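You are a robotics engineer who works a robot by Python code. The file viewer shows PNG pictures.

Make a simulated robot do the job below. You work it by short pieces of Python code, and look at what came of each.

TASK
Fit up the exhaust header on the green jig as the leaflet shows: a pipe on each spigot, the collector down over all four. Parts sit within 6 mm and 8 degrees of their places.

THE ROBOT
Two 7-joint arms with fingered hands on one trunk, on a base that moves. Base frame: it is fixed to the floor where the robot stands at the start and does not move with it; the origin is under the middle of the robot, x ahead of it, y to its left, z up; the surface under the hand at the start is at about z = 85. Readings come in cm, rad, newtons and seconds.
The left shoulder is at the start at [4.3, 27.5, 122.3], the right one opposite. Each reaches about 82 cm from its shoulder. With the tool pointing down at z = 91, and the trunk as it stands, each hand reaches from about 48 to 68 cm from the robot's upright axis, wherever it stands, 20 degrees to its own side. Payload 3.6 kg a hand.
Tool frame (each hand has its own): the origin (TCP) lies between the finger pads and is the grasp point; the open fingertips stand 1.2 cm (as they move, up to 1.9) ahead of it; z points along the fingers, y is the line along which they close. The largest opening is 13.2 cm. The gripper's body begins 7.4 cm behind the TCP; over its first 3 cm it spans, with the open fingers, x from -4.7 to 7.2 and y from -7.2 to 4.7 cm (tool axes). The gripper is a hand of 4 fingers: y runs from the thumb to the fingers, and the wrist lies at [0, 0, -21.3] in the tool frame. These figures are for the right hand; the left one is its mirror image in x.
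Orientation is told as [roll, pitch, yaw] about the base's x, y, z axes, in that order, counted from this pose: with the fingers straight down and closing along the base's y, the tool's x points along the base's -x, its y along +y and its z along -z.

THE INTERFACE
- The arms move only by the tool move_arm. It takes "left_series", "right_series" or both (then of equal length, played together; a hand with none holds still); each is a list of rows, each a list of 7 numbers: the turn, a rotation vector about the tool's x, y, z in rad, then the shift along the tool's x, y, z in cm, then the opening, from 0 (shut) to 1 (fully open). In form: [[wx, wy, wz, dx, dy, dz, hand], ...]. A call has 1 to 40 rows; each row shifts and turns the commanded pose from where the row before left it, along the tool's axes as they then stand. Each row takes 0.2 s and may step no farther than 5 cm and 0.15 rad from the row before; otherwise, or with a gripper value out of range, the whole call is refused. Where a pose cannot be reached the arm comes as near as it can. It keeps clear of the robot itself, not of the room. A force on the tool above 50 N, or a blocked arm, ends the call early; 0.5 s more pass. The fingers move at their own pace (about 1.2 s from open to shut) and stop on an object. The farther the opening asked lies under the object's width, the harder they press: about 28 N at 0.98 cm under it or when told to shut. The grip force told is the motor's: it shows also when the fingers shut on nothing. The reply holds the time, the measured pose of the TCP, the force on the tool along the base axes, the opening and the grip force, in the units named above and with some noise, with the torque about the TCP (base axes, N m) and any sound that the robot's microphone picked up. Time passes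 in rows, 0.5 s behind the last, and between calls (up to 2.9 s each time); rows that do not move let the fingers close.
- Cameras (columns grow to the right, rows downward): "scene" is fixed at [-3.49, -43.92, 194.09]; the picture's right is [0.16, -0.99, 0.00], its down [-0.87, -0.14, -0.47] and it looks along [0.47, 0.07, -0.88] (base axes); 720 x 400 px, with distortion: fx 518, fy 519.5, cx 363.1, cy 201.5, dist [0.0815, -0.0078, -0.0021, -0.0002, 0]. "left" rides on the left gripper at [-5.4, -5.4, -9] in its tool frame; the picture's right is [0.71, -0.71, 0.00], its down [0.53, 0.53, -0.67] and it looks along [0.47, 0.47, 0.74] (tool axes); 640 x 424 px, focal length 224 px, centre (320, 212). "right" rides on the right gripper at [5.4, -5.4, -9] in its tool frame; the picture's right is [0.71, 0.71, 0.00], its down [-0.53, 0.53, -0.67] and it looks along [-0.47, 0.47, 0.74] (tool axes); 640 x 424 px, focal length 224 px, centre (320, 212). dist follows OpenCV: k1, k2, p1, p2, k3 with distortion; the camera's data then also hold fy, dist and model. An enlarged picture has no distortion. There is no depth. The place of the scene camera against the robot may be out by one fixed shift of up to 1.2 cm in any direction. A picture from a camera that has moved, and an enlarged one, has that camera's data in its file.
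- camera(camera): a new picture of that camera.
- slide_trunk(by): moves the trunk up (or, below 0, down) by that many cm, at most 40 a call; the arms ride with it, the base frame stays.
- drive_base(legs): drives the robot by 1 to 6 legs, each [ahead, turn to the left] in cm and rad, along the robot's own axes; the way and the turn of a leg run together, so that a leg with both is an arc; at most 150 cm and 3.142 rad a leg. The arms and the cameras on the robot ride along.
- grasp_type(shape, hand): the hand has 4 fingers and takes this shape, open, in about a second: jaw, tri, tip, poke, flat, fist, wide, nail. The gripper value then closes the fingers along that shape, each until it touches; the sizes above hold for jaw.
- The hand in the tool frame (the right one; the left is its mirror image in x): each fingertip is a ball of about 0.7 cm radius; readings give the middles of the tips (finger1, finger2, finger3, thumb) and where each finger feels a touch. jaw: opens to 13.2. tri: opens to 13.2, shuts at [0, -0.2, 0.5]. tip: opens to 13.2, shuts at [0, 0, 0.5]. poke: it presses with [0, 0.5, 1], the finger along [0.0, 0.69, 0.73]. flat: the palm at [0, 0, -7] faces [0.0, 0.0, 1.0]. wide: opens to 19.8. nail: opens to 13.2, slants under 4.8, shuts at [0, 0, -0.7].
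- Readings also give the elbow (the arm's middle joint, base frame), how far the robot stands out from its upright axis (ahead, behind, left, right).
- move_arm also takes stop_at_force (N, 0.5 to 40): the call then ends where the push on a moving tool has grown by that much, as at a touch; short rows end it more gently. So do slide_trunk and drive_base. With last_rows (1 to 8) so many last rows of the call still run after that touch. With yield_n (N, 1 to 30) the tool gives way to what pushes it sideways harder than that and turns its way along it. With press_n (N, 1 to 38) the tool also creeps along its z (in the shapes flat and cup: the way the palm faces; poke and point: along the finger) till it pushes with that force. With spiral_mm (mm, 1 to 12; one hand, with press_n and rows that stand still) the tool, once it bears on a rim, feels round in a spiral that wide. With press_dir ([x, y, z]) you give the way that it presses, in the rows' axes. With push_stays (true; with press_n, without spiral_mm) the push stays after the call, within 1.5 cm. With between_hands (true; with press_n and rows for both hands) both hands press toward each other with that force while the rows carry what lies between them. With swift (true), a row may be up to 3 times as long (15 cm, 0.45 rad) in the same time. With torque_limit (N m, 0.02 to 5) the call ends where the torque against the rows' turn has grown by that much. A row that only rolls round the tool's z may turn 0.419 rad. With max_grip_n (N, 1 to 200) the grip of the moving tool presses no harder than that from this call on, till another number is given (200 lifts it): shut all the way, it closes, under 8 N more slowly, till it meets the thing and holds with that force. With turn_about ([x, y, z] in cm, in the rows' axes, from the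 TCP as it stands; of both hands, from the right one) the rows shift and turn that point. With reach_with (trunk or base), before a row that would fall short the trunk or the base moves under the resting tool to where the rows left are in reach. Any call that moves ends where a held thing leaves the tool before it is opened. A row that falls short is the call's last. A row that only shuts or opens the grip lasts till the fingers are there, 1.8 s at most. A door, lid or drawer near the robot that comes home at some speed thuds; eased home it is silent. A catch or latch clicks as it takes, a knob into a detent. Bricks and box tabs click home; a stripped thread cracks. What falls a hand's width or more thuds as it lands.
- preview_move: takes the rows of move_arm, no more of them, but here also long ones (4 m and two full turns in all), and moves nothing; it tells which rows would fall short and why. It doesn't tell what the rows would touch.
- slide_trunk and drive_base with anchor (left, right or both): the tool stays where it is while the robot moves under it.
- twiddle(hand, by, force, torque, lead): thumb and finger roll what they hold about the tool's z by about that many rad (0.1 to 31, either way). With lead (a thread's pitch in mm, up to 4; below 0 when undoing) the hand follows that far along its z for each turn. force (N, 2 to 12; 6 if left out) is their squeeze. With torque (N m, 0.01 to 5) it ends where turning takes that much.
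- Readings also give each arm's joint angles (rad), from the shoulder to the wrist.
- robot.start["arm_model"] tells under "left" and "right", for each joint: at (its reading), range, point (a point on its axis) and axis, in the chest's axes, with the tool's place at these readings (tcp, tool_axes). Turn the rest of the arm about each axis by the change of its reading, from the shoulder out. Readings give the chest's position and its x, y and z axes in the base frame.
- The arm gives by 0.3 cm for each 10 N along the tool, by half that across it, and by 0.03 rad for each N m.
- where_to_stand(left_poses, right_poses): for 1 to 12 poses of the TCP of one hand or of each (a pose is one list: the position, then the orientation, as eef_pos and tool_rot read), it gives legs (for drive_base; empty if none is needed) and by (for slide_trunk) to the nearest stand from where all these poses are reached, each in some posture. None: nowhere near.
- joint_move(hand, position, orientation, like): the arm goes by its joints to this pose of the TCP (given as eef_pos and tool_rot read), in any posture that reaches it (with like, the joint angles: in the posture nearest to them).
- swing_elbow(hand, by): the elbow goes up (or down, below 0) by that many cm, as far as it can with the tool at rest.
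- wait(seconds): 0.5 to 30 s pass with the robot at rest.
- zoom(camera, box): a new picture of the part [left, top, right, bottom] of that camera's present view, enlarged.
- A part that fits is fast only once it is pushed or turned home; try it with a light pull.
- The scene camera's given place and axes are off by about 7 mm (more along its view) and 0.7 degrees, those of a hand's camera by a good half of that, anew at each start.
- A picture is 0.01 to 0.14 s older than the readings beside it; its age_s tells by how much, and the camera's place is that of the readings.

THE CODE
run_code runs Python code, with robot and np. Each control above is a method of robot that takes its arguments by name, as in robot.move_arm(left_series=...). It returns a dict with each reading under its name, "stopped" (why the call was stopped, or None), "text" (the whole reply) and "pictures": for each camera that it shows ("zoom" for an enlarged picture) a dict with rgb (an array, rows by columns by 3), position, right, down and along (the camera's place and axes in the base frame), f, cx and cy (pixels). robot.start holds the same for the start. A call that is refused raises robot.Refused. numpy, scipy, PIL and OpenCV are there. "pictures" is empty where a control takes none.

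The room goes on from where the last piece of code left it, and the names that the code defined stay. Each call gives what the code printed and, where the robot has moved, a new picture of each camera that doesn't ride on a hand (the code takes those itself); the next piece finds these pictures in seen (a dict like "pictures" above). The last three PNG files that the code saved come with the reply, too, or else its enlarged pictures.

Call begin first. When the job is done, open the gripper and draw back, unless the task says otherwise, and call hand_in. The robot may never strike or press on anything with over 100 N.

Request:
begin()

```text
The code runs in /workdir/runs/start0.
time: 0.0
left_eef_pos: [41.62, -5.52, 112.92]
left_tool_rot: [0.0, 0.0, -0.002]
left_force: [-0.5, -0.1, -0.5]
left_moment: [0.02, -0.02, 0.01]
left_grip_width: 13.19
left_grasp_force: 0.0
left_shape: jaw
left_fingertips: [[-7.24, -0.01, 0.51], [-0.02, 7.29, 0.5], [7.3, 0.02, 0.54], [-0.11, -7.3, 0.52]]
left_joint angles: [1.822, 0.295, -1.162, 1.311, -1.377, 1.723, -0.152]
left_elbow: [34.07, 22.34, 129.27]
right_eef_pos: [27.97, -37.56, 114.61]
right_tool_rot: [0.0, -0.001, 0.001]
right_force: [0.4, 0.0, -0.5]
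right_moment: [0.02, 0.0, 0.0]
right_grip_width: 13.17
right_grasp_force: 0.0
right_shape: jaw
right_fingertips: [[7.18, 0.01, 0.49], [0.01, 7.28, 0.52], [-7.16, -0.04, 0.51], [-0.04, -7.24, 0.53]]
right_joint angles: [0.209, 2.199, 0.098, 2.25, -0.894, 1.408, 2.225]
right_elbow: [3.57, -53.17, 138.93]
trunk travel left (down, up): [-47.5, 20.1]
robot x, y, heading: [-0.43, 0.03, -0.003]
stands out: [49.6, 26.1, 34.6, 61.1]
chest position: [0.41, -0.04, 119.71]
chest axes: [[0.9999, 0.0, -0.0155], [0.0, 1.0, 0.0001], [0.0155, -0.0001, 0.9999]]
at 0 s; pictures: scene
```

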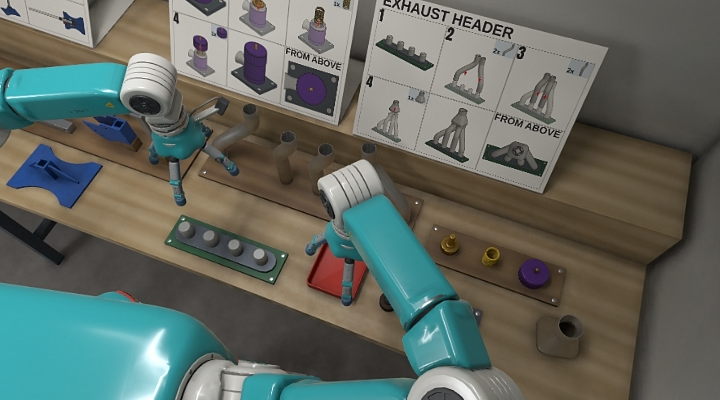

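```python
from PIL import Image
import json
def save(p,name):
    Image.fromarray(np.asarray(p['rgb']).astype('uint8')).save(name)
r=robot.zoom(camera='scene',box=[350,0,620,200]); save(r['pictures']['zoom'],'a.png')
print({k:v for k,v in r['pictures']['zoom'].items() if k!='rgb'}, r['pictures']['zoom']['rgb'].shape)
r=robot.zoom(camera='scene',box=[150,80,440,300]); save(r['pictures']['zoom'],'b.png')
print(robot.start.keys())
print(robot.start['arm_model'])
print({k:v for k,v in robot.start['pictures']['scene'].items() if k!='rgb'})
```

```text
{'position': array([ -3.49, -43.92, 194.09]), 'right': array([ 0.1584, -0.9874,  0.    ]), 'down': array([-0.8697, -0.1396, -0.4734]), 'along': array([ 0.4674,  0.075 , -0.8809]), 'f': 1048.8, 'cx': 117.9, 'cy': 400.9, 'age_s': 0.101} (399, 720, 3)
dict_keys(['stopped', 'text', 'time', 'left_eef_pos', 'left_tool_rot', 'left_force', 'left_moment', 'left_grip_width', 'left_grasp_force', 'left_shape', 'left_fingertips', 'left_joint angles', 'left_elbow', 'right_eef_pos', 'right_tool_rot', 'right_force', 'right_moment', 'right_grip_width', 'right_grasp_force', 'right_shape', 'right_fingertips', 'right_joint angles', 'right_elbow', 'trunk travel left (down, up)', 'robot x, y, heading', 'stands out', 'chest position', 'chest axes', 'pictures', 'arm_model'])
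{'left': {'at': [1.82247, 0.29426, -1.16187, 1.31144, -1.37794, 1.72212, -0.15219], 'range': [[-1.15192, 2.96706], [-0.40143, 2.56563], [-2.56563, 2.56563], [0.03491, 2.51327], [-2.86234, 2.86234], [-2.00713, 2.00713], [-3.00197, 3.00197]], 'point': [[1.91, 21.46, 0.15], [3.86, 27.53, 2.55], [12.92, 26.79, 4.77], [33.77, 22.17, 10.22], [37.93, 13.68, 12.23], [40.82, -5.45, 15.22], [40.91, -5.45, 9.72]], 'axis': [[0.0002, -0.9554, -0.2955], [-0.2497, -0.2862, 0.9251], [-0.9683, 0.0791, -0.2369], [0.227, -0.1172, -0.9668], [-0.1475, 0.9771, -0.1531], [0.9883, 0.1516, 0.0154], [-0.0156, 0.0001, 0.9999]], 'slides': [False, False, False, False, False, False, False], 'tcp': [41.15, -5.46, -6.06], 'tool_axes': [[-0.9999, 0.0, -0.0156], [0.0, 1.0, -0.0001], [0.0156, -0.0001, -0.9999]]}, 'right': {'at': [0.20996, 2.19981, 0.09826, 2.24921, -0.89431, 1.40796, 2.22512], 'range': [[-1.15192, 2.96706], [-0.40143, 2.56563], [-2.56563, 2.56563], [0.03491, 2.51327], [-2.86234, 2.86234], [-2.00713, 2.00713], [-3.00197, 3.00197]], 'point': [[1.91, -21.45, 0.15], [2.33, -28.24, 0.19], [1.7, -35.83, 5.64], [3.0, -53.19, 19.14], [11.83, -49.27, 19.59], [27.2, -37.51, 16.65], [27.29, -37.5, 11.15]], 'axis': [[-0.0002, -0.9553, 0.2956], [-0.9779, -0.0616, -0.1997], [-0.0677, -0.8107, 0.5816], [-0.2927, 0.5734, 0.7652], [0.7851, 0.6009, -0.15], [-0.6089, 0.7932, -0.0091], [0.0153, 0.0003, -0.9999]], 'slides': [False, False, False, False, False, False, False], 'tcp': [27.53, -37.5, -4.64], 'tool_axes': [[-0.9999, -0.0003, -0.0153], [-0.0003, 1.0, 0.0003], [0.0153, 0.0003, -0.9999]]}}
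{'position': array([ -3.49, -43.92, 194.09]), 'right': array([ 0.1584, -0.9874,  0.    ]), 'down': array([-0.8697, -0.1396, -0.4734]), 'along': array([ 0.4674,  0.075 , -0.8809]), 'f': 518.0, 'cx': 363.1, 'cy': 201.5, 'fy': 519.5, 'dist': array([ 0.0815, -0.0078, -0.0021, -0.0002,  0.    ]), 'model': 'radial', 'age_s': 0.101}
at 0 s; pictures: a.png, b.png
```

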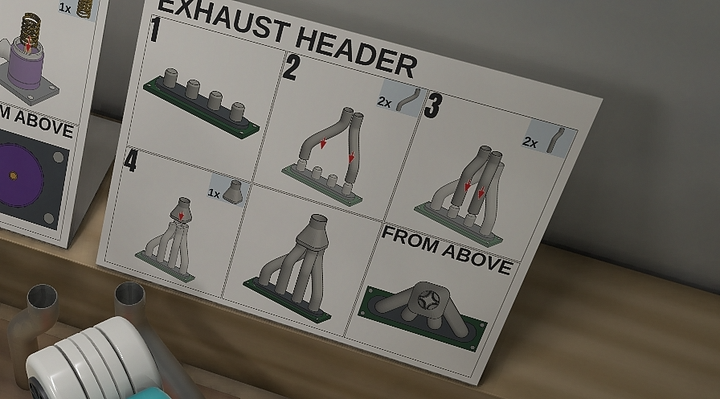

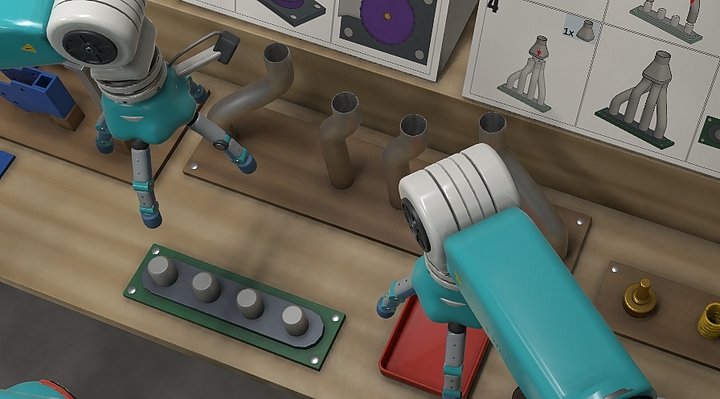

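```python
def z(box,name,cam='scene'):
    r=robot.zoom(camera=cam,box=box); save(r['pictures']['zoom'],name); return r['pictures']['zoom']
z([430,35,550,110],'a.png');z([490,50,600,125],'b.png');z([460,110,570,185],'c.png')
```

```text
at 0 s; pictures: a.png, b.png, c.png
```

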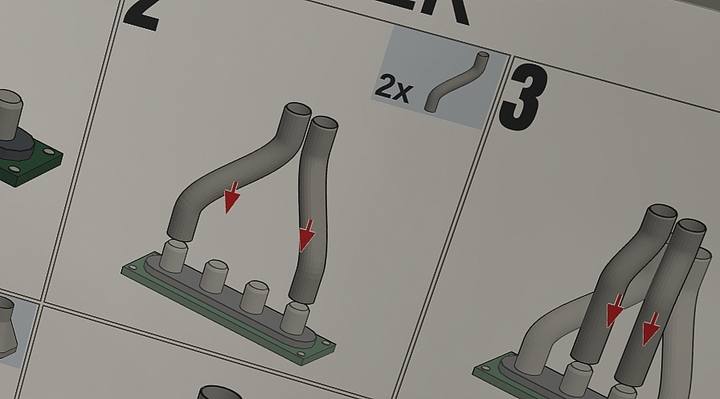

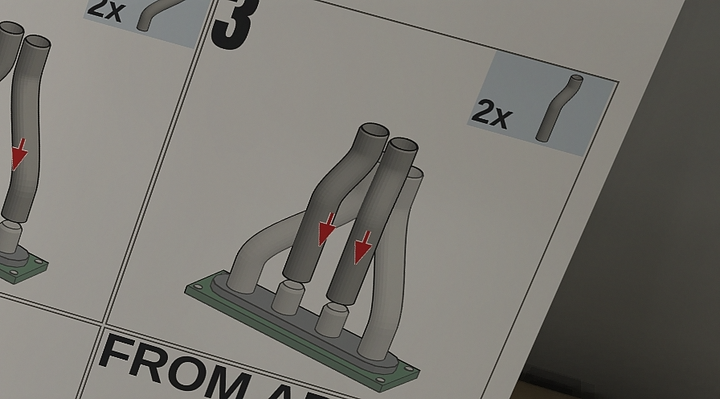

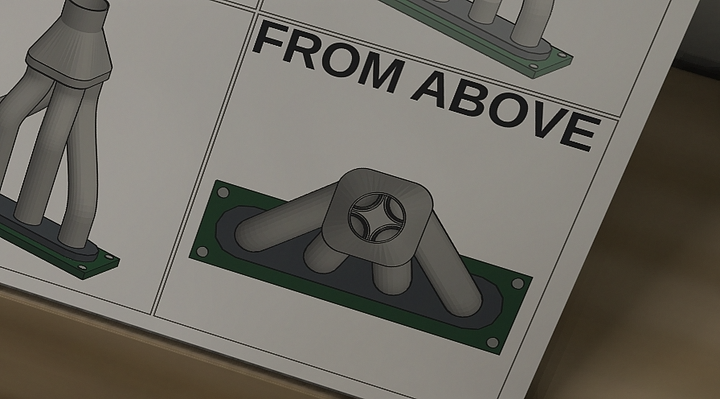

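```python
z([355,80,480,170],'a.png');z([500,290,620,370],'b.png');z([200,85,400,200],'c.png')
```

```text
at 0 s; pictures: a.png, b.png, c.png
```

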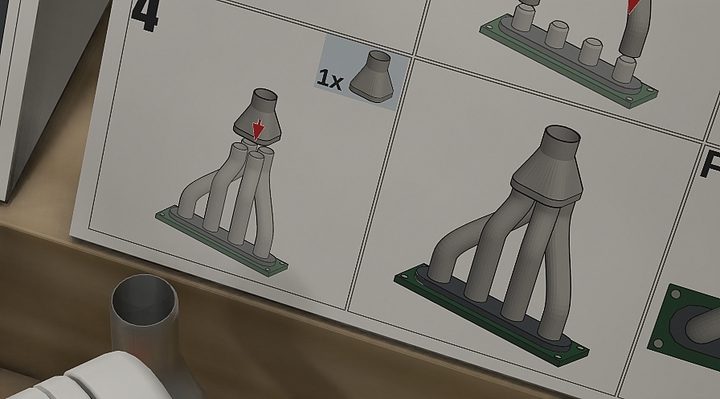

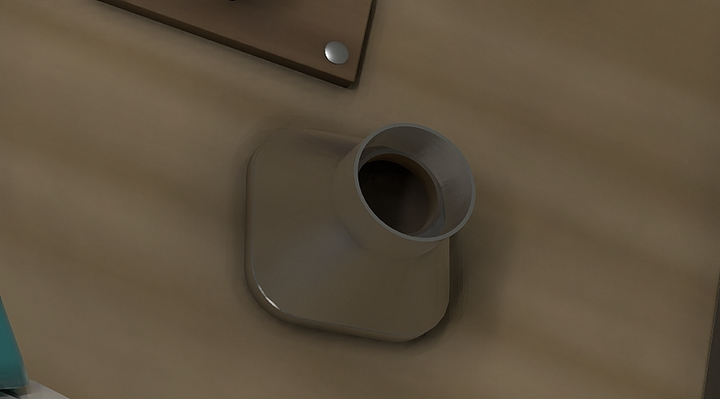

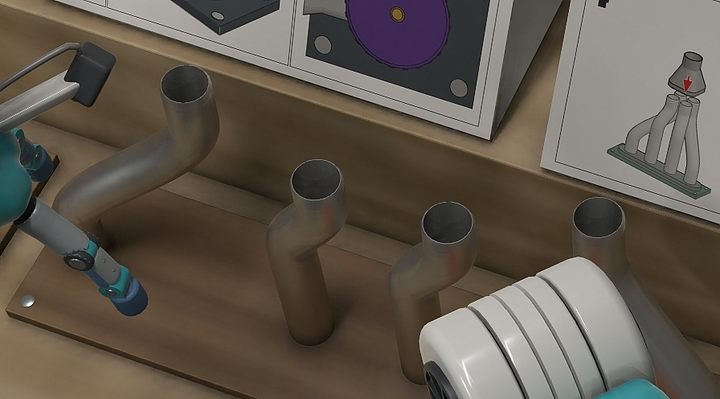

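```python
import cv2
from scipy.spatial.transform import Rotation as Rot
def ray(p,u,v):
    if 'dist' in p and p.get('dist') is not None:
        K=np.array([[p['f'],0,p['cx']],[0,p.get('fy',p['f']),p['cy']],[0,0,1.]])
        x,y=cv2.undistortPoints(np.array([[[u,v]]],float),K,np.array(p['dist'],float))[0,0]
    else:
        x=(u-p['cx'])/p['f'];y=(v-p['cy'])/p.get('fy',p['f'])
    d=np.array(p['right'])*x+np.array(p['down'])*y+np.array(p['along'])
    return np.array(p['position'],float),d/np.linalg.norm(d)
def onz(p,u,v,zz):
    o,d=ray(p,u,v); return o+d*(zz-o[2])/d[2]
def proj(p,P):
    P=np.atleast_2d(np.array(P,float))-np.array(p['position'])
    c=np.stack([P@np.array(p['right']),P@np.array(p['down']),P@np.array(p['along'])],1)
    if 'dist' in p and p.get('dist') is not None:
        K=np.array([[p['f'],0,p['cx']],[0,p.get('fy',p['f']),p['cy']],[0,0,1.]])
        return cv2.projectPoints(c,np.zeros(3),np.zeros(3),K,np.array(p['dist'],float))[0][:,0]
    return np.stack([p['cx']+p['f']*c[:,0]/c[:,2],p['cy']+p.get('fy',p['f'])*c[:,1]/c[:,2]],1)
def tri(rays):
    A=np.zeros((3,3));b=np.zeros(3)
    for o,d in rays:
        M=np.eye(3)-np.outer(d,d);A+=M;b+=M@o
    X=np.linalg.solve(A,b)
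    return X,[float(np.linalg.norm((np.eye(3)-np.outer(d,d))@(X-o))) for o,d in rays]
def cam(c,name=None):
    r=robot.camera(camera=c);p=r['pictures'][c]
    if name: save(p,name)
    return p
pl=cam('left','a.png');pr=cam('right','b.png');ps=cam('scene')
for p in (pl,pr): print({k:v for k,v in p.items() if k!='rgb'})
for n,(u,v) in dict(j1=(181,216),j2=(289,254),j3=(275,284),j4=(165,243),coll=(558,340),b1=(201,171),b2=(420,200)).items(): print(n,onz(ps,u,v,85.5))
```

```text
{'position': array([ 46.96, -10.87, 122.07]), 'right': array([-0.7073, -0.7069, -0.0012]), 'down': array([-0.5259,  0.525 ,  0.6691]), 'along': array([-0.4724,  0.4738, -0.7432]), 'f': 224.5, 'cx': 320.0, 'cy': 212.0, 'age_s': 0.017}
{'position': array([ 22.58, -42.92, 123.77]), 'right': array([-0.7076,  0.7066,  0.0014]), 'down': array([0.5264, 0.5258, 0.668 ]), 'along': array([ 0.4713,  0.4735, -0.7441]), 'f': 224.5, 'cx': 320.0, 'cy': 212.0, 'age_s': 0.017}
j1 [43.63346876  6.45954099 85.5       ]
j2 [ 38.25759887 -20.31679912  85.5       ]
j3 [ 30.91754593 -18.90493028  85.5       ]
j4 [36.5443726   7.76258067 85.5       ]
coll [ 28.62602862 -79.3124322   85.5       ]
b1 [56.14690806  5.63849312 85.5       ]
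b2 [ 56.66904757 -47.98951649  85.5       ]
at 0 s; pictures: a.png, b.png
```

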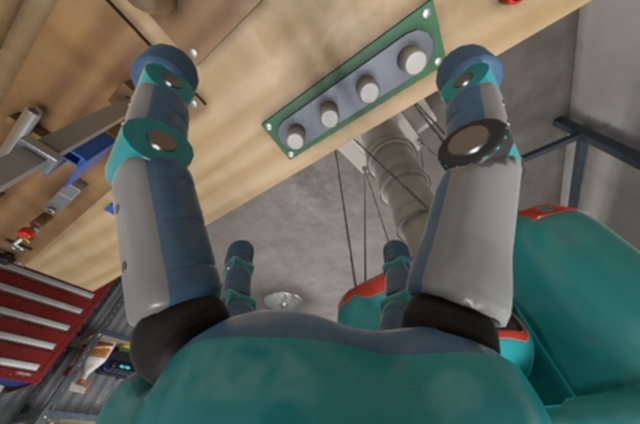

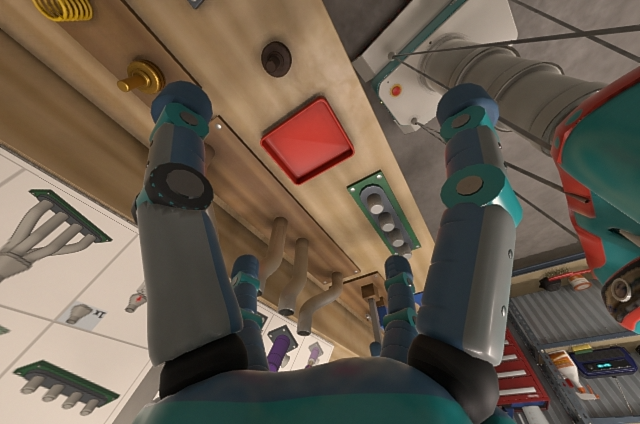

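```python
R0=np.diag([-1.,1,-1])
def Rof(rpy): return Rot.from_euler('xyz',rpy).as_matrix()@R0
def rpyof(R): return Rot.from_matrix(R@R0.T).as_euler('xyz')
ST={'r':robot.start}
GR={'left':1.0,'right':1.0}
def upd(r):
    if 'left_eef_pos' in r: ST['r']=r
    return r
def pose(h):
    r=ST['r'];return np.array(r[h+'_eef_pos'],float),Rof(r[h+'_tool_rot'])
def rows_between(p0,Ra,p1,Rb,g,step=4.0,ang=0.12,n=None):
    rv=Rot.from_matrix(Ra.T@Rb).as_rotvec()
    if n is None: n=max(1,int(np.ceil(max(np.linalg.norm(p1-p0)/step,np.linalg.norm(rv)/ang))))
    rows=[];R=Ra.copy();dR=Rot.from_rotvec(rv/n).as_matrix()
    for i in range(n):
        d=R.T@((p1-p0)/n)
        rows.append([*map(float,rv/n),*map(float,d),float(g)]);R=R@dR
    return rows
def brief(r,h):
    print(h,'t',r.get('time'),'pos',np.round(r[h+'_eef_pos'],2),'rot',np.round(r[h+'_tool_rot'],3),'F',r[h+'_force'],'M',r[h+'_moment'],'w',r[h+'_grip_width'],'gf',r[h+'_grasp_force'],'stop',r['stopped'])
def go(h,p=None,R=None,g=None,step=4.0,ang=0.12,quiet=False,extra=0,**kw):
    p0,Ra=pose(h)
    p1=p0 if p is None else np.array(p,float)
    Rb=Ra if R is None else (Rof(R) if np.ndim(R)==1 else R)
    if g is not None: GR[h]=g
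    rows=rows_between(p0,Ra,p1,Rb,GR[h],step,ang)+[[0,0,0,0,0,0,GR[h]]]*extra
    while rows:
        r=upd(robot.move_arm(**{h+'_series':rows[:40]},**kw));rows=rows[40:]
        if r['stopped']: break
    if not quiet: brief(r,h)
    return r
def prev(h,p,R=None):
    p0,Ra=pose(h);Rb=Ra if R is None else (Rof(R) if np.ndim(R)==1 else R)
    r=robot.preview_move(**{h+'_series':rows_between(p0,Ra,np.array(p,float),Rb,GR[h],8,0.25)});print(r['text']);return r
prev('right',[25,-58,122])
prev('left',[35,20,122])
```

```text
every row is in reach
right fingertips at the last pose, as now bent (base frame): [[17.7, -57.9, 121.5], [24.9, -50.7, 121.5], [32.1, -57.9, 121.5], [24.9, -65.2, 121.5]]
every row is in reach
left fingertips at the last pose, as now bent (base frame): [[42.1, 20.1, 121.6], [34.8, 27.4, 121.6], [27.5, 20.1, 121.6], [34.8, 12.8, 121.6]]
at 0 s; pictures: scene
```

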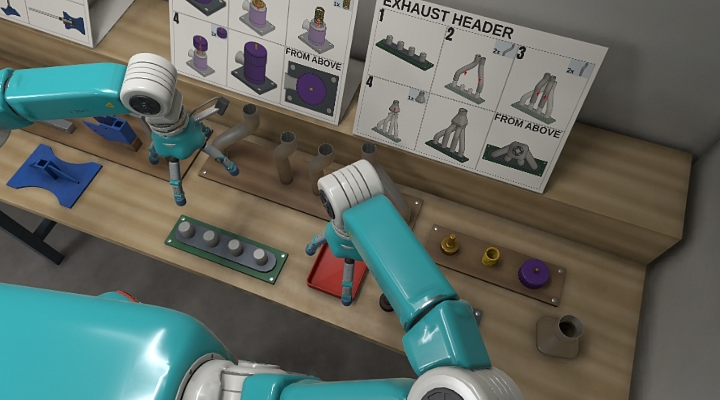

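```python
go('right',[22,-62,120]);go('left',[38,22,120])
ps=cam('scene')
S_rack=z([180,80,440,240],'a.png');S_jig=z([155,205,300,290],'b.png')
```

```text
right t 2.7 pos [ 21.83 -62.08 120.09] rot [ 0.    -0.001  0.001] F [0.3, -0.1, -0.6] M [0.0, 0.02, 0.04] w 13.17 gf 0.0 stop None
left t 5.4 pos [ 37.76  22.   120.19] rot [ 0.     0.002 -0.002] F [0.6, -0.4, 0.0] M [0.0, 0.0, -0.03] w 13.19 gf 0.0 stop None
at 5 s; pictures: scene, a.png, b.png
```

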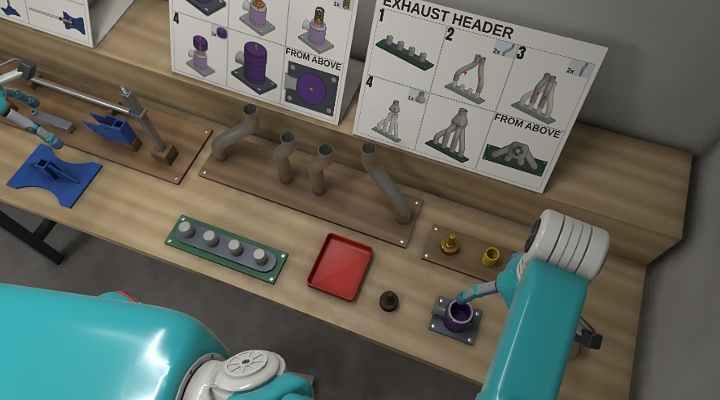

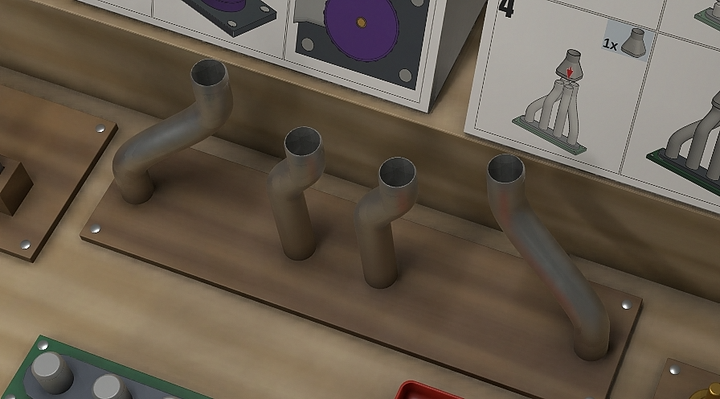

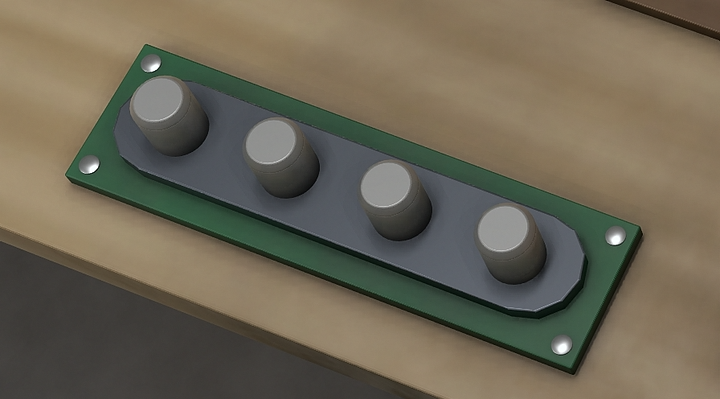

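```python
V={}
V['s_rack']=S_rack;V['s_jig']=S_jig
prev('right',[32,-25,116])
go('right',[32,-25,116])
V['r1']=cam('right','a.png')
print(ST['r']['text'])
```

```text
every row is in reach
right fingertips at the last pose, as now bent (base frame): [[24.8, -24.9, 115.5], [32.0, -17.7, 115.5], [39.2, -24.9, 115.5], [32.0, -32.2, 115.5]]
right t 8.4 pos [ 31.91 -24.91 115.85] rot [0.    0.    0.001] F [0.1, 0.0, 0.4] M [0.01, 0.0, 0.0] w 13.17 gf 0.0 stop None
time: 8.4
left_eef_pos: [37.74, 21.96, 120.21]
left_tool_rot: [0.0, 0.0, -0.002]
left_force: [0.4, 0.5, 1.1]
left_moment: [0.03, 0.02, 0.02]
left_grip_width: 13.19
left_grasp_force: 0.1
left_shape: jaw
left_fingertips: [[-7.24, -0.01, 0.51], [-0.02, 7.29, 0.5], [7.3, 0.02, 0.54], [-0.11, -7.3, 0.52]]
left_joint angles: [1.74, 1.162, -1.072, 1.925, -1.108, 1.82, -0.339]
left_elbow: [26.2, 47.0, 133.0]
right_eef_pos: [31.91, -24.91, 115.85]
right_tool_rot: [0.0, 0.0, 0.001]
right_force: [0.1, 0.0, 0.4]
right_moment: [0.01, 0.0, 0.0]
right_grip_width: 13.17
right_grasp_force: 0.0
right_shape: jaw
right_fingertips: [[7.18, 0.01, 0.49], [0.01, 7.28, 0.52], [-7.16, -0.04, 0.51], [-0.04, -7.24, 0.53]]
right_joint angles: [-0.426, 2.541, 0.81, 2.091, -0.733, 1.251, 2.435]
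right_elbow: [12.33, -44.69, 144.26]
right joints allow a turn about the tool's z of: [0.524, -5.585]
trunk travel left (down, up): [-47.5, 20.1]
robot x, y, heading: [-0.43, 0.03, -0.003]
stands out: [45.9, 26.1, 53.5, 52.5]
chest position: [0.36, 0.06, 119.76]
chest axes: [[0.9999, -0.0001, -0.0151], [0.0001, 1.0, 0.0002], [0.0151, -0.0002, 0.9999]]
at 8 s; pictures: scene, a.png
```

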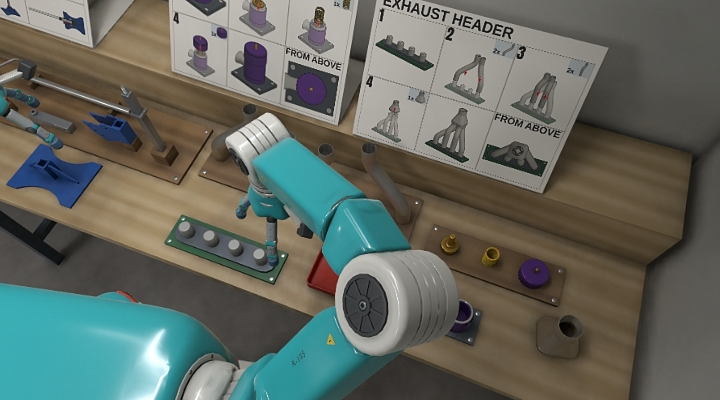

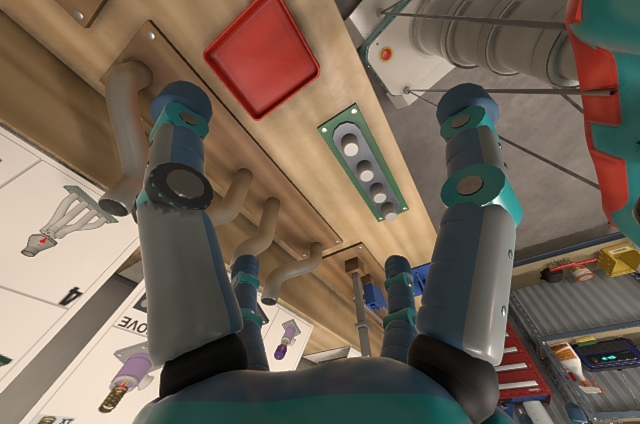

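```python
V['r1_jig']=z([270,95,470,228],'a.png','right')
V['r1_rack']=z([140,160,370,313],'b.png','right')
print({k:v for k,v in V['r1_jig'].items() if k!='rgb'})
```

```text
{'position': array([ 26.57, -30.31, 124.99]), 'right': array([-0.7078,  0.7064,  0.0016]), 'down': array([0.5268, 0.5263, 0.6675]), 'along': array([ 0.4707,  0.4732, -0.7446]), 'f': 715.7, 'cx': 160.6, 'cy': 373.0, 'age_s': 0.044}
at 8 s; pictures: a.png, b.png
```

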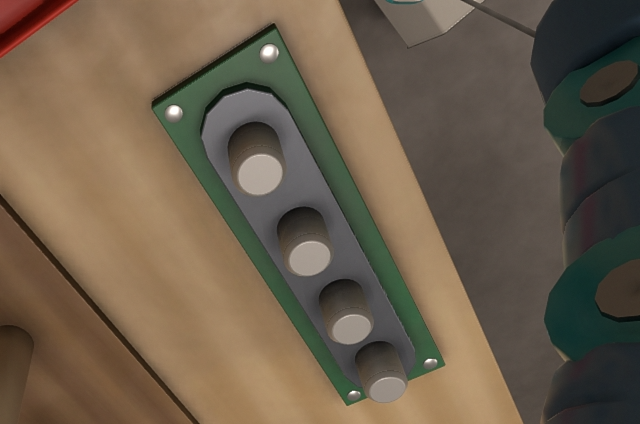

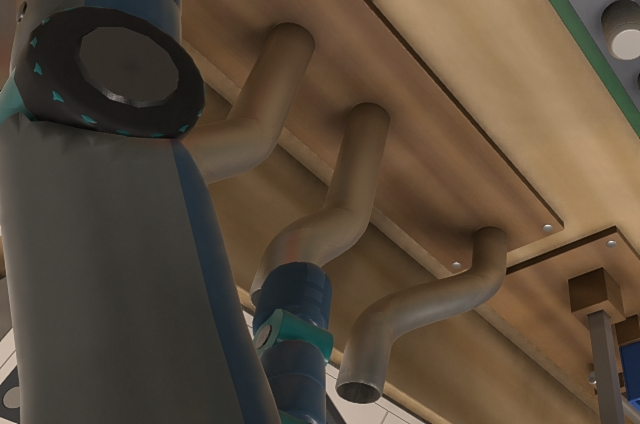

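```python
sp_s=[(157,99),(271,141),(385,185),(502,229)]
sp_r=[(388,389),(352,329),(310,258),(260,174)]
for a,b in zip(sp_s,sp_r):
    print(tri([ray(V['s_jig'],*a),ray(V['r1_jig'],*b)]))
print('screws')
for a,b in zip([(150,63),(89,164),(615,235),(561,345)],[(354,396),(431,364),(174,113),(269,53)]):
    print(tri([ray(V['s_jig'],*a),ray(V['r1_jig'],*b)]))
print('P1 top',tri([ray(V['s_rack'],209,73),ray(V['r1_rack'],359,392)]))
print('rack screw',tri([ray(V['s_rack'],95,229),ray(V['r1_rack'],547,228)]))
X,_=tri([ray(V['s_rack'],209,73),ray(V['r1_rack'],359,392)])
for uv in [(209,73),(303,141),(397,172),(506,168)]: print(onz(V['s_rack'],*uv,X[2]))
for uv in [(139,190),(299,247),(380,275),(591,345)]: print(onz(V['s_rack'],*uv,86))
```

```text
(array([38.43949056,  2.00400149, 91.85797345]), [0.15728527182024205, 0.15728527182024168])
(array([37.07710873, -4.00899153, 92.28158998]), [0.1308742586170452, 0.13087425861705013])
(array([35.72894644, -9.84234362, 92.55850118]), [0.08559014477470021, 0.0855901447747084])
(array([ 34.32302987, -15.74702019,  93.16204951]), [0.025305139735467042, 0.025305139735462556])
screws
(array([41.96428174,  4.81072658, 87.77247699]), [0.12272913172586293, 0.12272913172587067])
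(array([36.34718765,  5.88608918, 87.91511871]), [0.08707489445704822, 0.08707489445703899])
(array([ 35.63760976, -20.26273067,  91.21967191]), [0.059663354970971735, 0.059663354970960404])
(array([ 30.95667504, -18.46638692,  88.81240791]), [0.12436539497519249, 0.12436539497519636])
P1 top (array([ 61.8132585 ,  -8.70043179, 105.02089413]), [0.24932469946024474, 0.24932469946024058])
rack screw (array([54.79993512,  4.00149015, 87.38655374]), [0.15303866045947953, 0.15303866045948208])
[ 61.96985367  -8.89662103 105.02089413]
[ 56.31566799 -18.46895685 105.02089413]
[ 54.51485952 -26.79225913 105.02089413]
[ 56.32314955 -35.57174815 105.02089413]
[60.76319876  1.64907743 86.        ]
[ 56.87660446 -15.46474477  86.        ]
[ 55.07151075 -23.79938465  86.        ]
[ 50.86306075 -44.58497945  86.        ]
at 8 s; pictures: none, as the robot has not moved
```

```python
def zat(c,P,half,name=None):
    # zoom about world point P, half-size in cm
    p=cam(c);uv=proj(p,P)[0]
    dist=(np.array(P)-p['position'])@p['along']
    H,W=p['rgb'].shape[:2]
    hw=max(p['f']*half/dist,W/12);hh=hw*H/W
    hw=min(hw,W/2);hh=min(hh,H/2)
    cx=np.clip(uv[0],hw,W-hw);cy=np.clip(uv[1],hh,H-hh)
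    r=robot.zoom(camera=c,box=[int(round(cx-hw)),int(round(cy-hh)),int(round(cx+hw)),int(round(cy+hh))]);q=r['pictures']['zoom']
    if name: save(q,name)
    return q
prev('right',[45,-22,117],[0,0,np.pi/2])
go('right',[45,-22,117],[0,0,np.pi/2])
V['r2']=cam('right','a.png')
V['r2_jig']=zat('right',[37,-7,88],17,'b.png')
```

```text
right hand would fall short: row 4, 5, 6, 7 (row 4: joint 1, 2 at its end (1 is at the shoulder); short by 1.1 cm and 0.105 rad; another posture of the arm reaches the last pose; with reach_with the robot looks for a place from which the rows are in reach)
right fingertips at the last pose, as now bent (base frame): [[45.1, -29.2, 116.6], [37.9, -22.0, 116.6], [45.1, -14.8, 116.6], [52.4, -22.0, 116.6]]
right t 10.5 pos [ 38.47 -23.59 116.44] rot [0.    0.    0.798] F [-0.3, -0.2, 0.5] M [0.01, -0.03, 0.01] w 13.17 gf 0.1 stop None
at 11 s; pictures: scene, a.png, b.png
```

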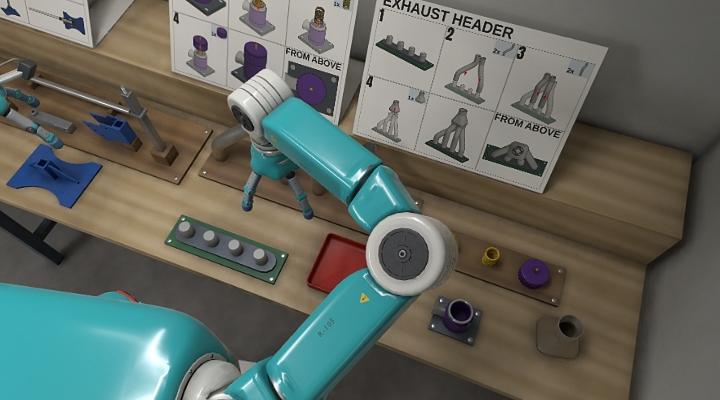

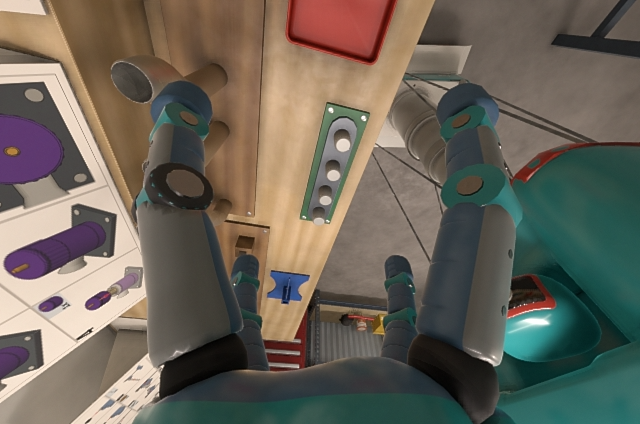

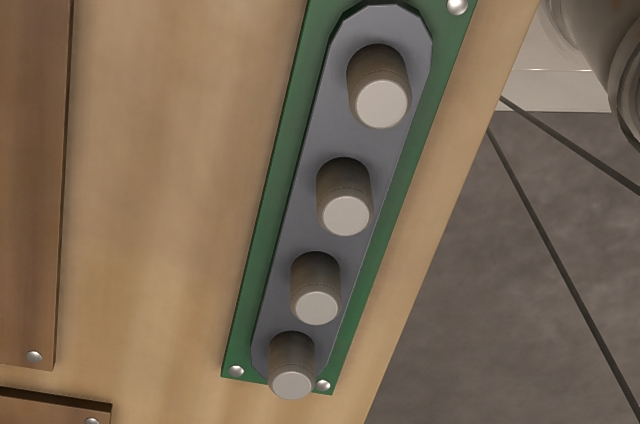

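```python
print(ST['r']['text'])
r=upd(robot.slide_trunk(by=16));print(r['text'])
prev('right',[45,-22,117],[0,0,np.pi/2])
prev('right',[45,8,117],[0,0,np.pi*0.9])
```

```text
time: 10.5
left_eef_pos: [37.81, 21.98, 120.19]
left_tool_rot: [0.0, 0.002, -0.002]
left_force: [-0.6, -0.1, -0.1]
left_moment: [-0.03, 0.01, 0.0]
left_grip_width: 13.19
left_grasp_force: 0.0
left_shape: jaw
left_fingertips: [[-7.24, -0.01, 0.51], [-0.02, 7.29, 0.5], [7.3, 0.02, 0.54], [-0.11, -7.3, 0.52]]
left_joint angles: [1.74, 1.162, -1.072, 1.923, -1.108, 1.82, -0.339]
left_elbow: [26.2, 47.0, 133.0]
right_eef_pos: [38.47, -23.59, 116.44]
right_tool_rot: [0.0, 0.0, 0.798]
right_force: [-0.3, -0.2, 0.5]
right_moment: [0.01, -0.03, 0.01]
right_grip_width: 13.17
right_grasp_force: 0.1
right_shape: jaw
right_fingertips: [[7.18, 0.01, 0.49], [0.01, 7.28, 0.52], [-7.16, -0.04, 0.51], [-0.04, -7.24, 0.53]]
right_joint angles: [-1.11, 2.562, 1.552, 1.805, -1.044, 1.566, 1.765]
right_elbow: [20.46, -46.29, 137.0]
right hand out of reach, approached as far as the arm can: row 8 (row 8: joint 1, 2 at its end (1 is at the shoulder); short by 1.0 cm and 0.105 rad)
right joints allow a turn about the tool's z of: [1.222, -4.712]
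trunk travel left (down, up): [-47.5, 20.1]
robot x, y, heading: [-0.43, 0.03, -0.003]
stands out: [46.0, 26.1, 53.5, 53.5]
chest position: [0.47, 0.04, 119.74]
chest axes: [[0.9999, 0.0, -0.0158], [0.0, 1.0, 0.0001], [0.0158, -0.0002, 0.9999]]
time: 13.1
left_eef_pos: [38.07, 22.17, 136.17]
left_tool_rot: [0.0, 0.002, -0.002]
left_force: [0.2, 0.7, 0.5]
left_moment: [0.0, 0.01, -0.02]
left_grip_width: 13.19
left_grasp_force: 0.0
left_shape: jaw
left_fingertips: [[-7.24, -0.01, 0.51], [-0.02, 7.29, 0.5], [7.3, 0.02, 0.54], [-0.11, -7.3, 0.52]]
left_joint angles: [1.555, 1.061, -0.82, 1.901, -1.19, 1.981, -0.279]
left_elbow: [28.24, 46.14, 145.12]
right_eef_pos: [38.53, -23.62, 132.6]
right_tool_rot: [-0.003, -0.008, 0.798]
right_force: [-1.0, 0.3, -0.3]
right_moment: [-0.01, 0.03, 0.0]
right_grip_width: 13.17
right_grasp_force: 0.0
right_shape: jaw
right_fingertips: [[7.18, 0.01, 0.49], [0.01, 7.28, 0.52], [-7.16, -0.04, 0.51], [-0.04, -7.24, 0.53]]
right_joint angles: [-1.154, 2.56, 1.597, 1.798, -1.063, 1.587, 1.766]
right_elbow: [20.44, -46.41, 152.08]
trunk travel left (down, up): [-63.5, 4.1]
robot x, y, heading: [-0.43, 0.03, -0.003]
stands out: [46.1, 26.1, 53.4, 53.7]
chest position: [0.16, -0.05, 135.6]
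chest axes: [[1.0, 0.0, -0.0015], [0.0, 1.0, 0.0001], [0.0015, -0.0001, 1.0]]
right hand would fall short: row 1, 2, 3, 4 (row 1: joint 1, 2 at its end (1 is at the shoulder); short by 3.3 cm and 0.157 rad; another posture of the arm reaches the last pose; with reach_with the robot looks for a place from which the rows are in reach)
right fingertips at the last pose, as now bent (base frame): [[44.9, -29.2, 116.6], [37.7, -22.0, 116.6], [44.9, -14.8, 116.7], [52.2, -22.0, 116.7]]
right hand would fall short: row 1, 2, 3, 4, 5, 6, 7, 8, 9 (row 1: joint 2 at its end (1 is at the shoulder); short by 3.9 cm and 0.209 rad; another posture of the arm reaches the last pose; with reach_with the robot looks for a place from which the rows are in reach)
right fingertips at the last pose, as now bent (base frame): [[51.7, 5.8, 116.7], [42.7, 1.2, 116.7], [38.0, 10.2, 116.7], [47.1, 15.0, 116.7]]
at 13 s; pictures: scene
```

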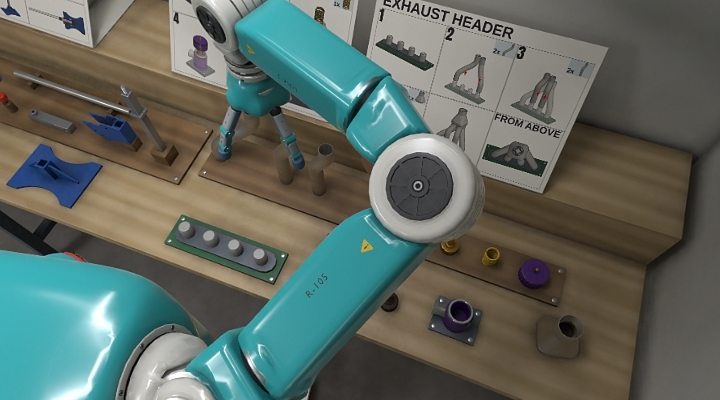

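```python
from scipy.optimize import least_squares
AM=robot.start['arm_model']
def fk(h,q,chest=None):
    m=AM[h];R=np.eye(3);t=np.zeros(3);pts=[]
    for i in range(7):
        a=np.array(m['axis'][i]);a/=np.linalg.norm(a);p=np.array(m['point'][i])
        pts.append(R@p+t)
        Ri=Rot.from_rotvec(a*(q[i]-m['at'][i])).as_matrix()
        t=R@(p-Ri@p)+t;R=R@Ri
    tcp=R@np.array(m['tcp'])+t;Rt=R@np.array(m['tool_axes']).T
    r=ST['r'];cp=np.array(r['chest position']);C=np.array(r['chest axes']).T
    if chest is not None: cp=np.array(chest)
    return C@tcp+cp,C@Rt,[C@p+cp for p in pts]
for h in ('left','right'):
    p,R,pts=fk(h,ST['r'][h+'_joint angles']);print(p,rpyof(R),pts[3])
def ik(h,p,R,q0,chest=None,w=0.3):
    lo,hi=np.array(AM[h]['range']).T;mid=(lo+hi)/2;hw=(hi-lo)/2
    if np.ndim(R)==1:R=Rof(R)
    def f(q):
        a,b,_=fk(h,q,chest)
        return np.r_[(a-p),30*Rot.from_matrix(b@R.T).as_rotvec(),w*((q-mid)/hw)**3]
    s=least_squares(f,np.clip(q0,lo+1e-3,hi-1e-3),bounds=(lo,hi))
    return s.x,np.linalg.norm(s.fun[:6]),np.min(np.minimum(s.x-lo,hi-s.x))
rng=np.random.default_rng(0)
for P,yaw in [([37,-7,108],0),([56,-25,105],0),([45,-22,118],0.8),([28,-79,92],0)]:
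    print(P)
    for k in range(5):
        lo,hi=np.array(AM['right']['range']).T
        q,e,m=ik('right',np.array(P),[0,0,yaw],rng.uniform(lo,hi)*0.7)
        if e<0.3: print(np.round(q,2),round(e,2),round(m,2),np.round(fk('right',q)[2][3]))
```

```text
[ 37.91938816  21.99924111 136.23991988] [-1.48619402e-05  9.94272496e-04 -4.70570932e-04] [ 28.19020174  46.2388875  145.06218693]
[ 38.43577504 -23.76959681 132.83982631] [-0.00439435 -0.00760168  0.79755546] [ 20.41507429 -46.52391521 152.03996561]
[37, -7, 108]
[ 2.3   0.17 -2.48  1.87 -0.39  0.37  2.45] 0.0 0.08 [ 28. -16. 155.]
[ 0.98  0.42 -0.95  1.88 -2.03  1.89  3.  ] 0.01 0.0 [ 31. -34. 122.]
[ 0.98  0.42 -0.95  1.88 -2.03  1.89  3.  ] 0.01 0.0 [ 31. -34. 122.]
[56, -25, 105]
[ 1.31  0.74 -1.42  1.17  1.57 -1.32 -0.89] 0.0 0.69 [ 33. -40. 133.]
[ 1.31  0.74 -1.42  1.17  1.57 -1.32 -0.89] 0.0 0.69 [ 33. -40. 133.]
[ 1.31  0.74 -1.42  1.17  1.57 -1.32 -0.89] 0.0 0.69 [ 33. -40. 133.]
[45, -22, 118]
[ 1.69  1.05 -1.63  1.83 -1.34  1.31  1.83] 0.0 0.69 [ 29. -45. 146.]
[ 1.69  1.05 -1.63  1.83 -1.34  1.31  1.83] 0.0 0.69 [ 29. -45. 146.]
[ 1.62  1.05 -1.53  1.83  1.76 -1.37 -1.3 ] 0.0 0.64 [ 29. -45. 145.]
[28, -79, 92]
at 13 s; pictures: none, as the robot has not moved
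```

```python
q,e,m=ik('right',np.array([38,-28,130]),[0,0,0.8],[1.69,1.05,-1.63,1.83,-1.34,1.31,1.83]);print(q,e,m)
r=upd(robot.joint_move(hand='right',position=[38,-28,130],orientation=[0,0,0.8],like=list(map(float,q))));print(r['text'])
```

```text
[ 1.95062788  1.3820834  -1.61362137  2.04005987 -1.11193481  1.4982365
  1.76022977] 0.0012491843851095913 0.4732101331056726
time: 19.4
left_eef_pos: [38.12, 22.15, 136.15]
left_tool_rot: [0.0, 0.002, -0.002]
left_force: [-0.8, 0.6, -0.2]
left_moment: [0.03, 0.03, 0.01]
left_grip_width: 13.19
left_grasp_force: 0.0
left_shape: jaw
left_fingertips: [[-7.24, -0.01, 0.51], [-0.02, 7.29, 0.5], [7.3, 0.02, 0.54], [-0.11, -7.3, 0.52]]
left_joint angles: [1.552, 1.063, -0.82, 1.902, -1.192, 1.979, -0.279]
left_elbow: [28.11, 46.18, 144.91]
right_eef_pos: [38.08, -27.92, 130.0]
right_tool_rot: [0.002, 0.001, 0.801]
right_force: [0.3, 0.1, 0.9]
right_moment: [0.01, 0.0, 0.01]
right_grip_width: 13.17
right_grasp_force: 0.1
right_shape: jaw
right_fingertips: [[7.18, 0.01, 0.49], [0.01, 7.28, 0.52], [-7.16, -0.04, 0.51], [-0.04, -7.24, 0.53]]
right_joint angles: [1.906, 1.381, -1.559, 2.037, -1.122, 1.52, 1.768]
right_elbow: [20.07, -50.87, 151.79]
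trunk travel left (down, up): [-63.5, 4.1]
robot x, y, heading: [-0.43, 0.03, -0.003]
stands out: [46.1, 26.0, 53.4, 58.1]
chest position: [0.07, 0.06, 135.7]
chest axes: [[1.0, 0.0, -0.0012], [0.0, 1.0, 0.0], [0.0012, 0.0, 1.0]]
at 19 s; pictures: scene
```

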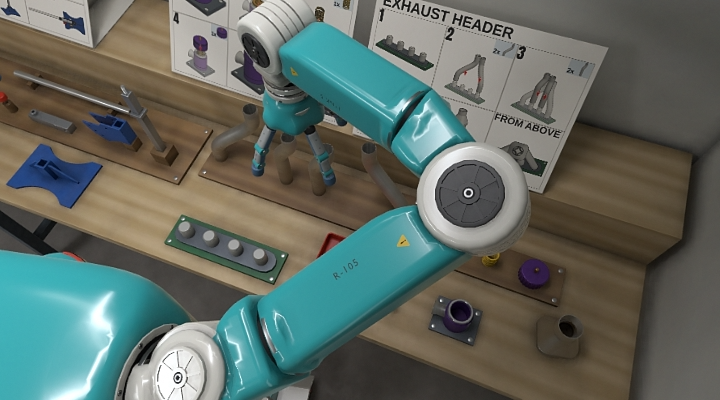

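```python
def ok(h,p,R=None):
    p0,Ra=pose(h);Rb=Ra if R is None else (Rof(R) if np.ndim(R)==1 else R)
    rows=rows_between(p0,Ra,np.array(p,float),Rb,GR[h],4,0.12)
    if len(rows)>40: rows=rows_between(p0,Ra,np.array(p,float),Rb,GR[h],n=40)
    r=robot.preview_move(**{h+'_series':rows})
    good=r['text'].startswith('every row is in reach')
    if not good: print(r['text'])
    return good
def sgo(h,p,R=None,**kw):
    if not ok(h,p,R): raise RuntimeError('not in reach')
    r=go(h,p,R,**kw)
    if r['stopped']: raise RuntimeError('stopped '+str(r['stopped']))
    return r
sgo('right',[46,-8,116],[0,0,2.36])
V['r3']=cam('right');V['r3_jig']=zat('right',[37,-7,88],17,'a.png')
sgo('right',[42,4,114],[0,0,3.6])
V['r4']=cam('right','c.png');V['r4_jig']=zat('right',[37,-7,88],20,'b.png')
print(ST['r']['right_joint angles'])
```

```text
right t 22.5 pos [ 45.87  -8.11 115.82] rot [-0.003  0.005  2.361] F [-0.8, 0.8, -0.5] M [0.0, 0.01, 0.03] w 13.17 gf 0.1 stop None
right t 25.7 pos [ 42.09   3.95 114.15] rot [-1.000e-03 -3.000e-03 -2.686e+00] F [0.4, 0.0, -0.1] M [-0.02, 0.0, 0.04] w 13.17 gf 0.0 stop None
[1.67, 0.297, -1.457, 1.41, -1.445, 1.401, -0.604]
at 26 s; pictures: scene, a.png, c.png, b.png
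```

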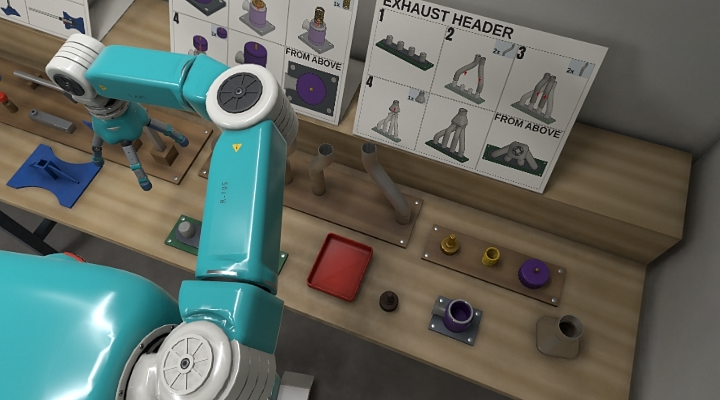

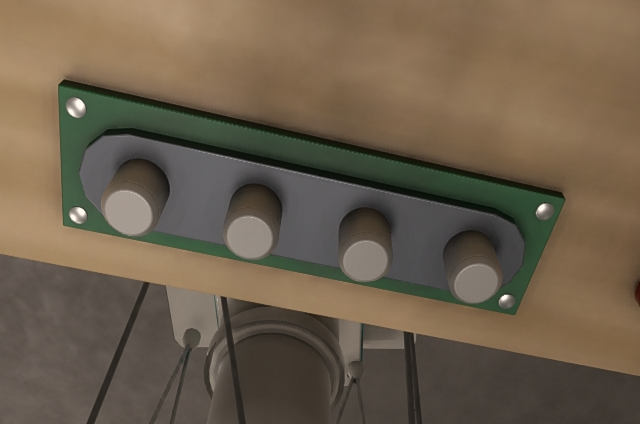

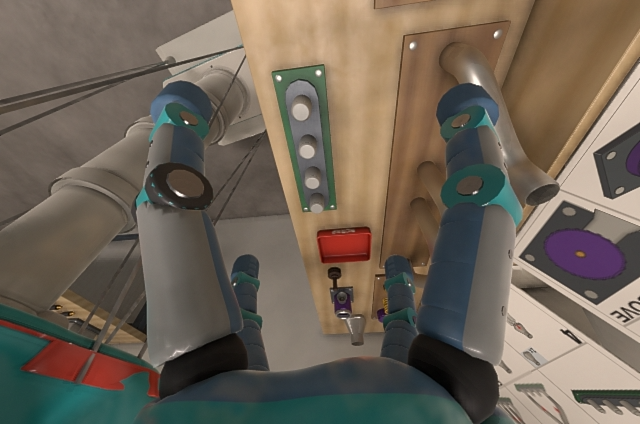

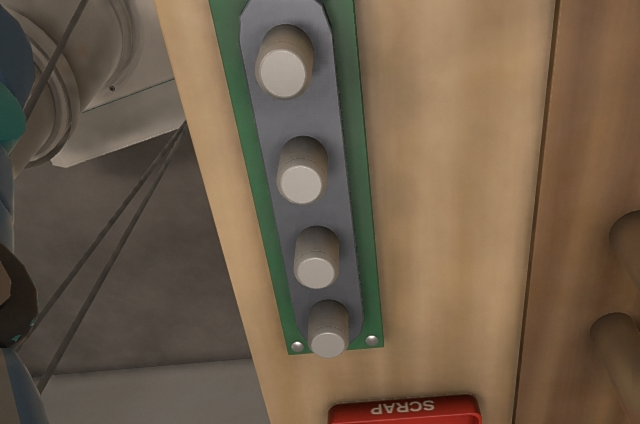

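```python
sgo('right',[48,2,120],[0,0,4.55])
V['r5']=cam('right','a.png');V['r5_rack']=zat('right',[57,-18,97],24,'b.png')
sgo('right',[44,-20,118],[0,0,5.45])
V['r6']=cam('right','c.png')
print(ST['r']['right_joint angles'])
```

```text
right t 27.7 pos [ 48.11   2.06 120.02] rot [-0.002  0.005 -1.733] F [-0.6, 0.3, 0.1] M [0.0, -0.01, 0.01] w 13.17 gf 0.1 stop None
right t 29.7 pos [ 43.95 -20.26 118.15] rot [ 0.003 -0.003 -0.831] F [-0.9, 0.0, 0.2] M [-0.01, 0.0, 0.0] w 13.17 gf 0.1 stop None
[1.482, 1.004, -1.328, 1.864, -1.466, 1.491, -2.723]
at 30 s; pictures: scene, a.png, b.png, c.png
```

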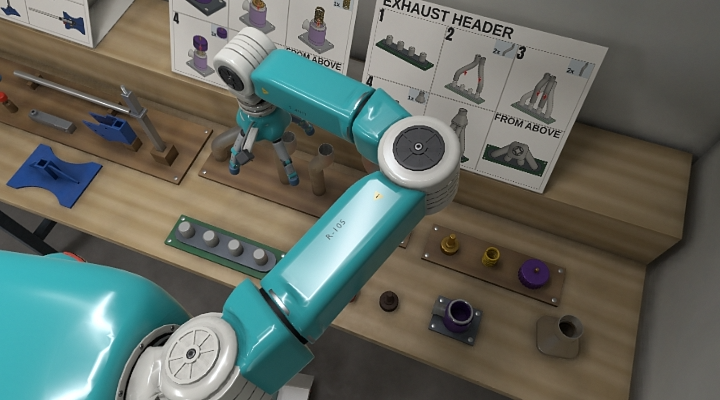

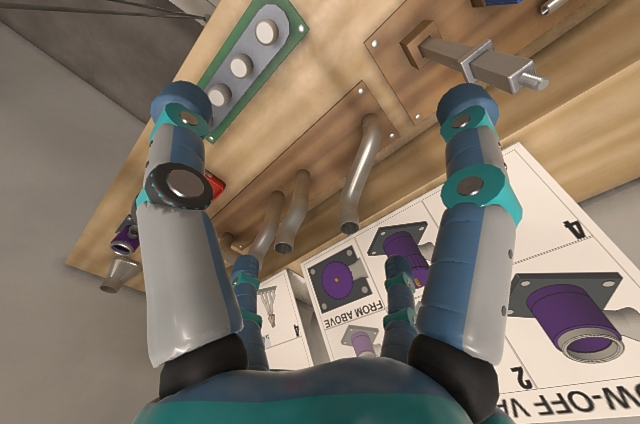

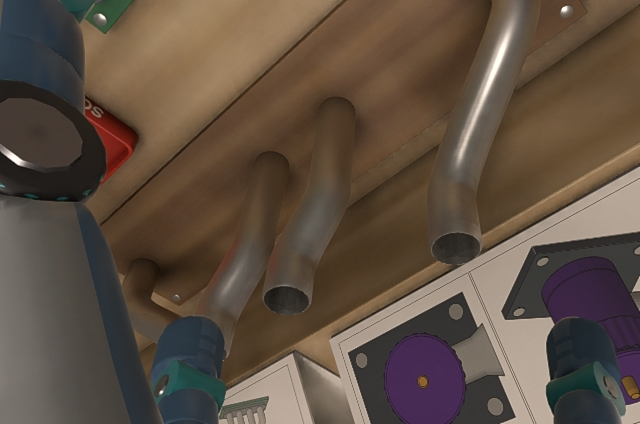

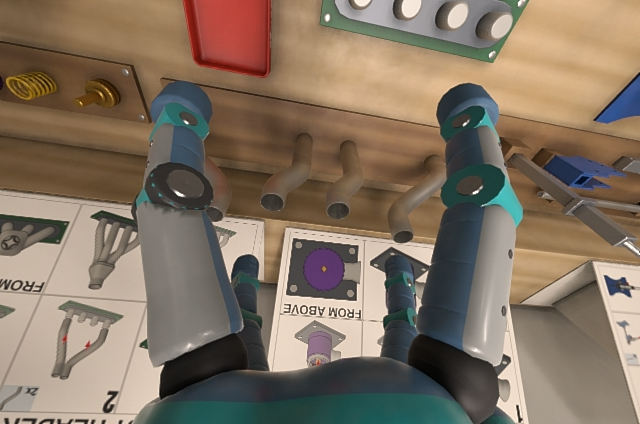

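```python
V['r6_rack']=z([225,115,445,261],'a.png','right')
sgo('right',[46,-37,116],[0,0,5.45])
V['r7']=cam('right','b.png');V['r7_rack']=z([225,95,445,241],'c.png','right')
```

```text
right hand would fall short: row 4, 5 (row 4: joint 7 at its end (1 is at the shoulder); short by 1.8 cm and 0.0 rad; another posture of the arm reaches the last pose; with reach_with the robot looks for a place from which the rows are in reach)
right fingertips at the last pose, as now bent (base frame): [[41.0, -31.4, 115.5], [51.2, -31.9, 115.4], [50.7, -42.1, 115.5], [40.4, -41.7, 115.5]]
Traceback (most recent call last):
  File "code16", line 3, in <module>
    sgo('right',[46,-37,116],[0,0,5.45])
    ~~~^^^^^^^^^^^^^^^^^^^^^^^^^^^^^^^^^
  File "code14", line 11, in sgo
    if not ok(h,p,R): raise RuntimeError('not in reach')
                      ^^^^^^^^^^^^^^^^^^^^^^^^^^^^^^^^^^
RuntimeError: not in reach
at 30 s; pictures: scene, a.png
```

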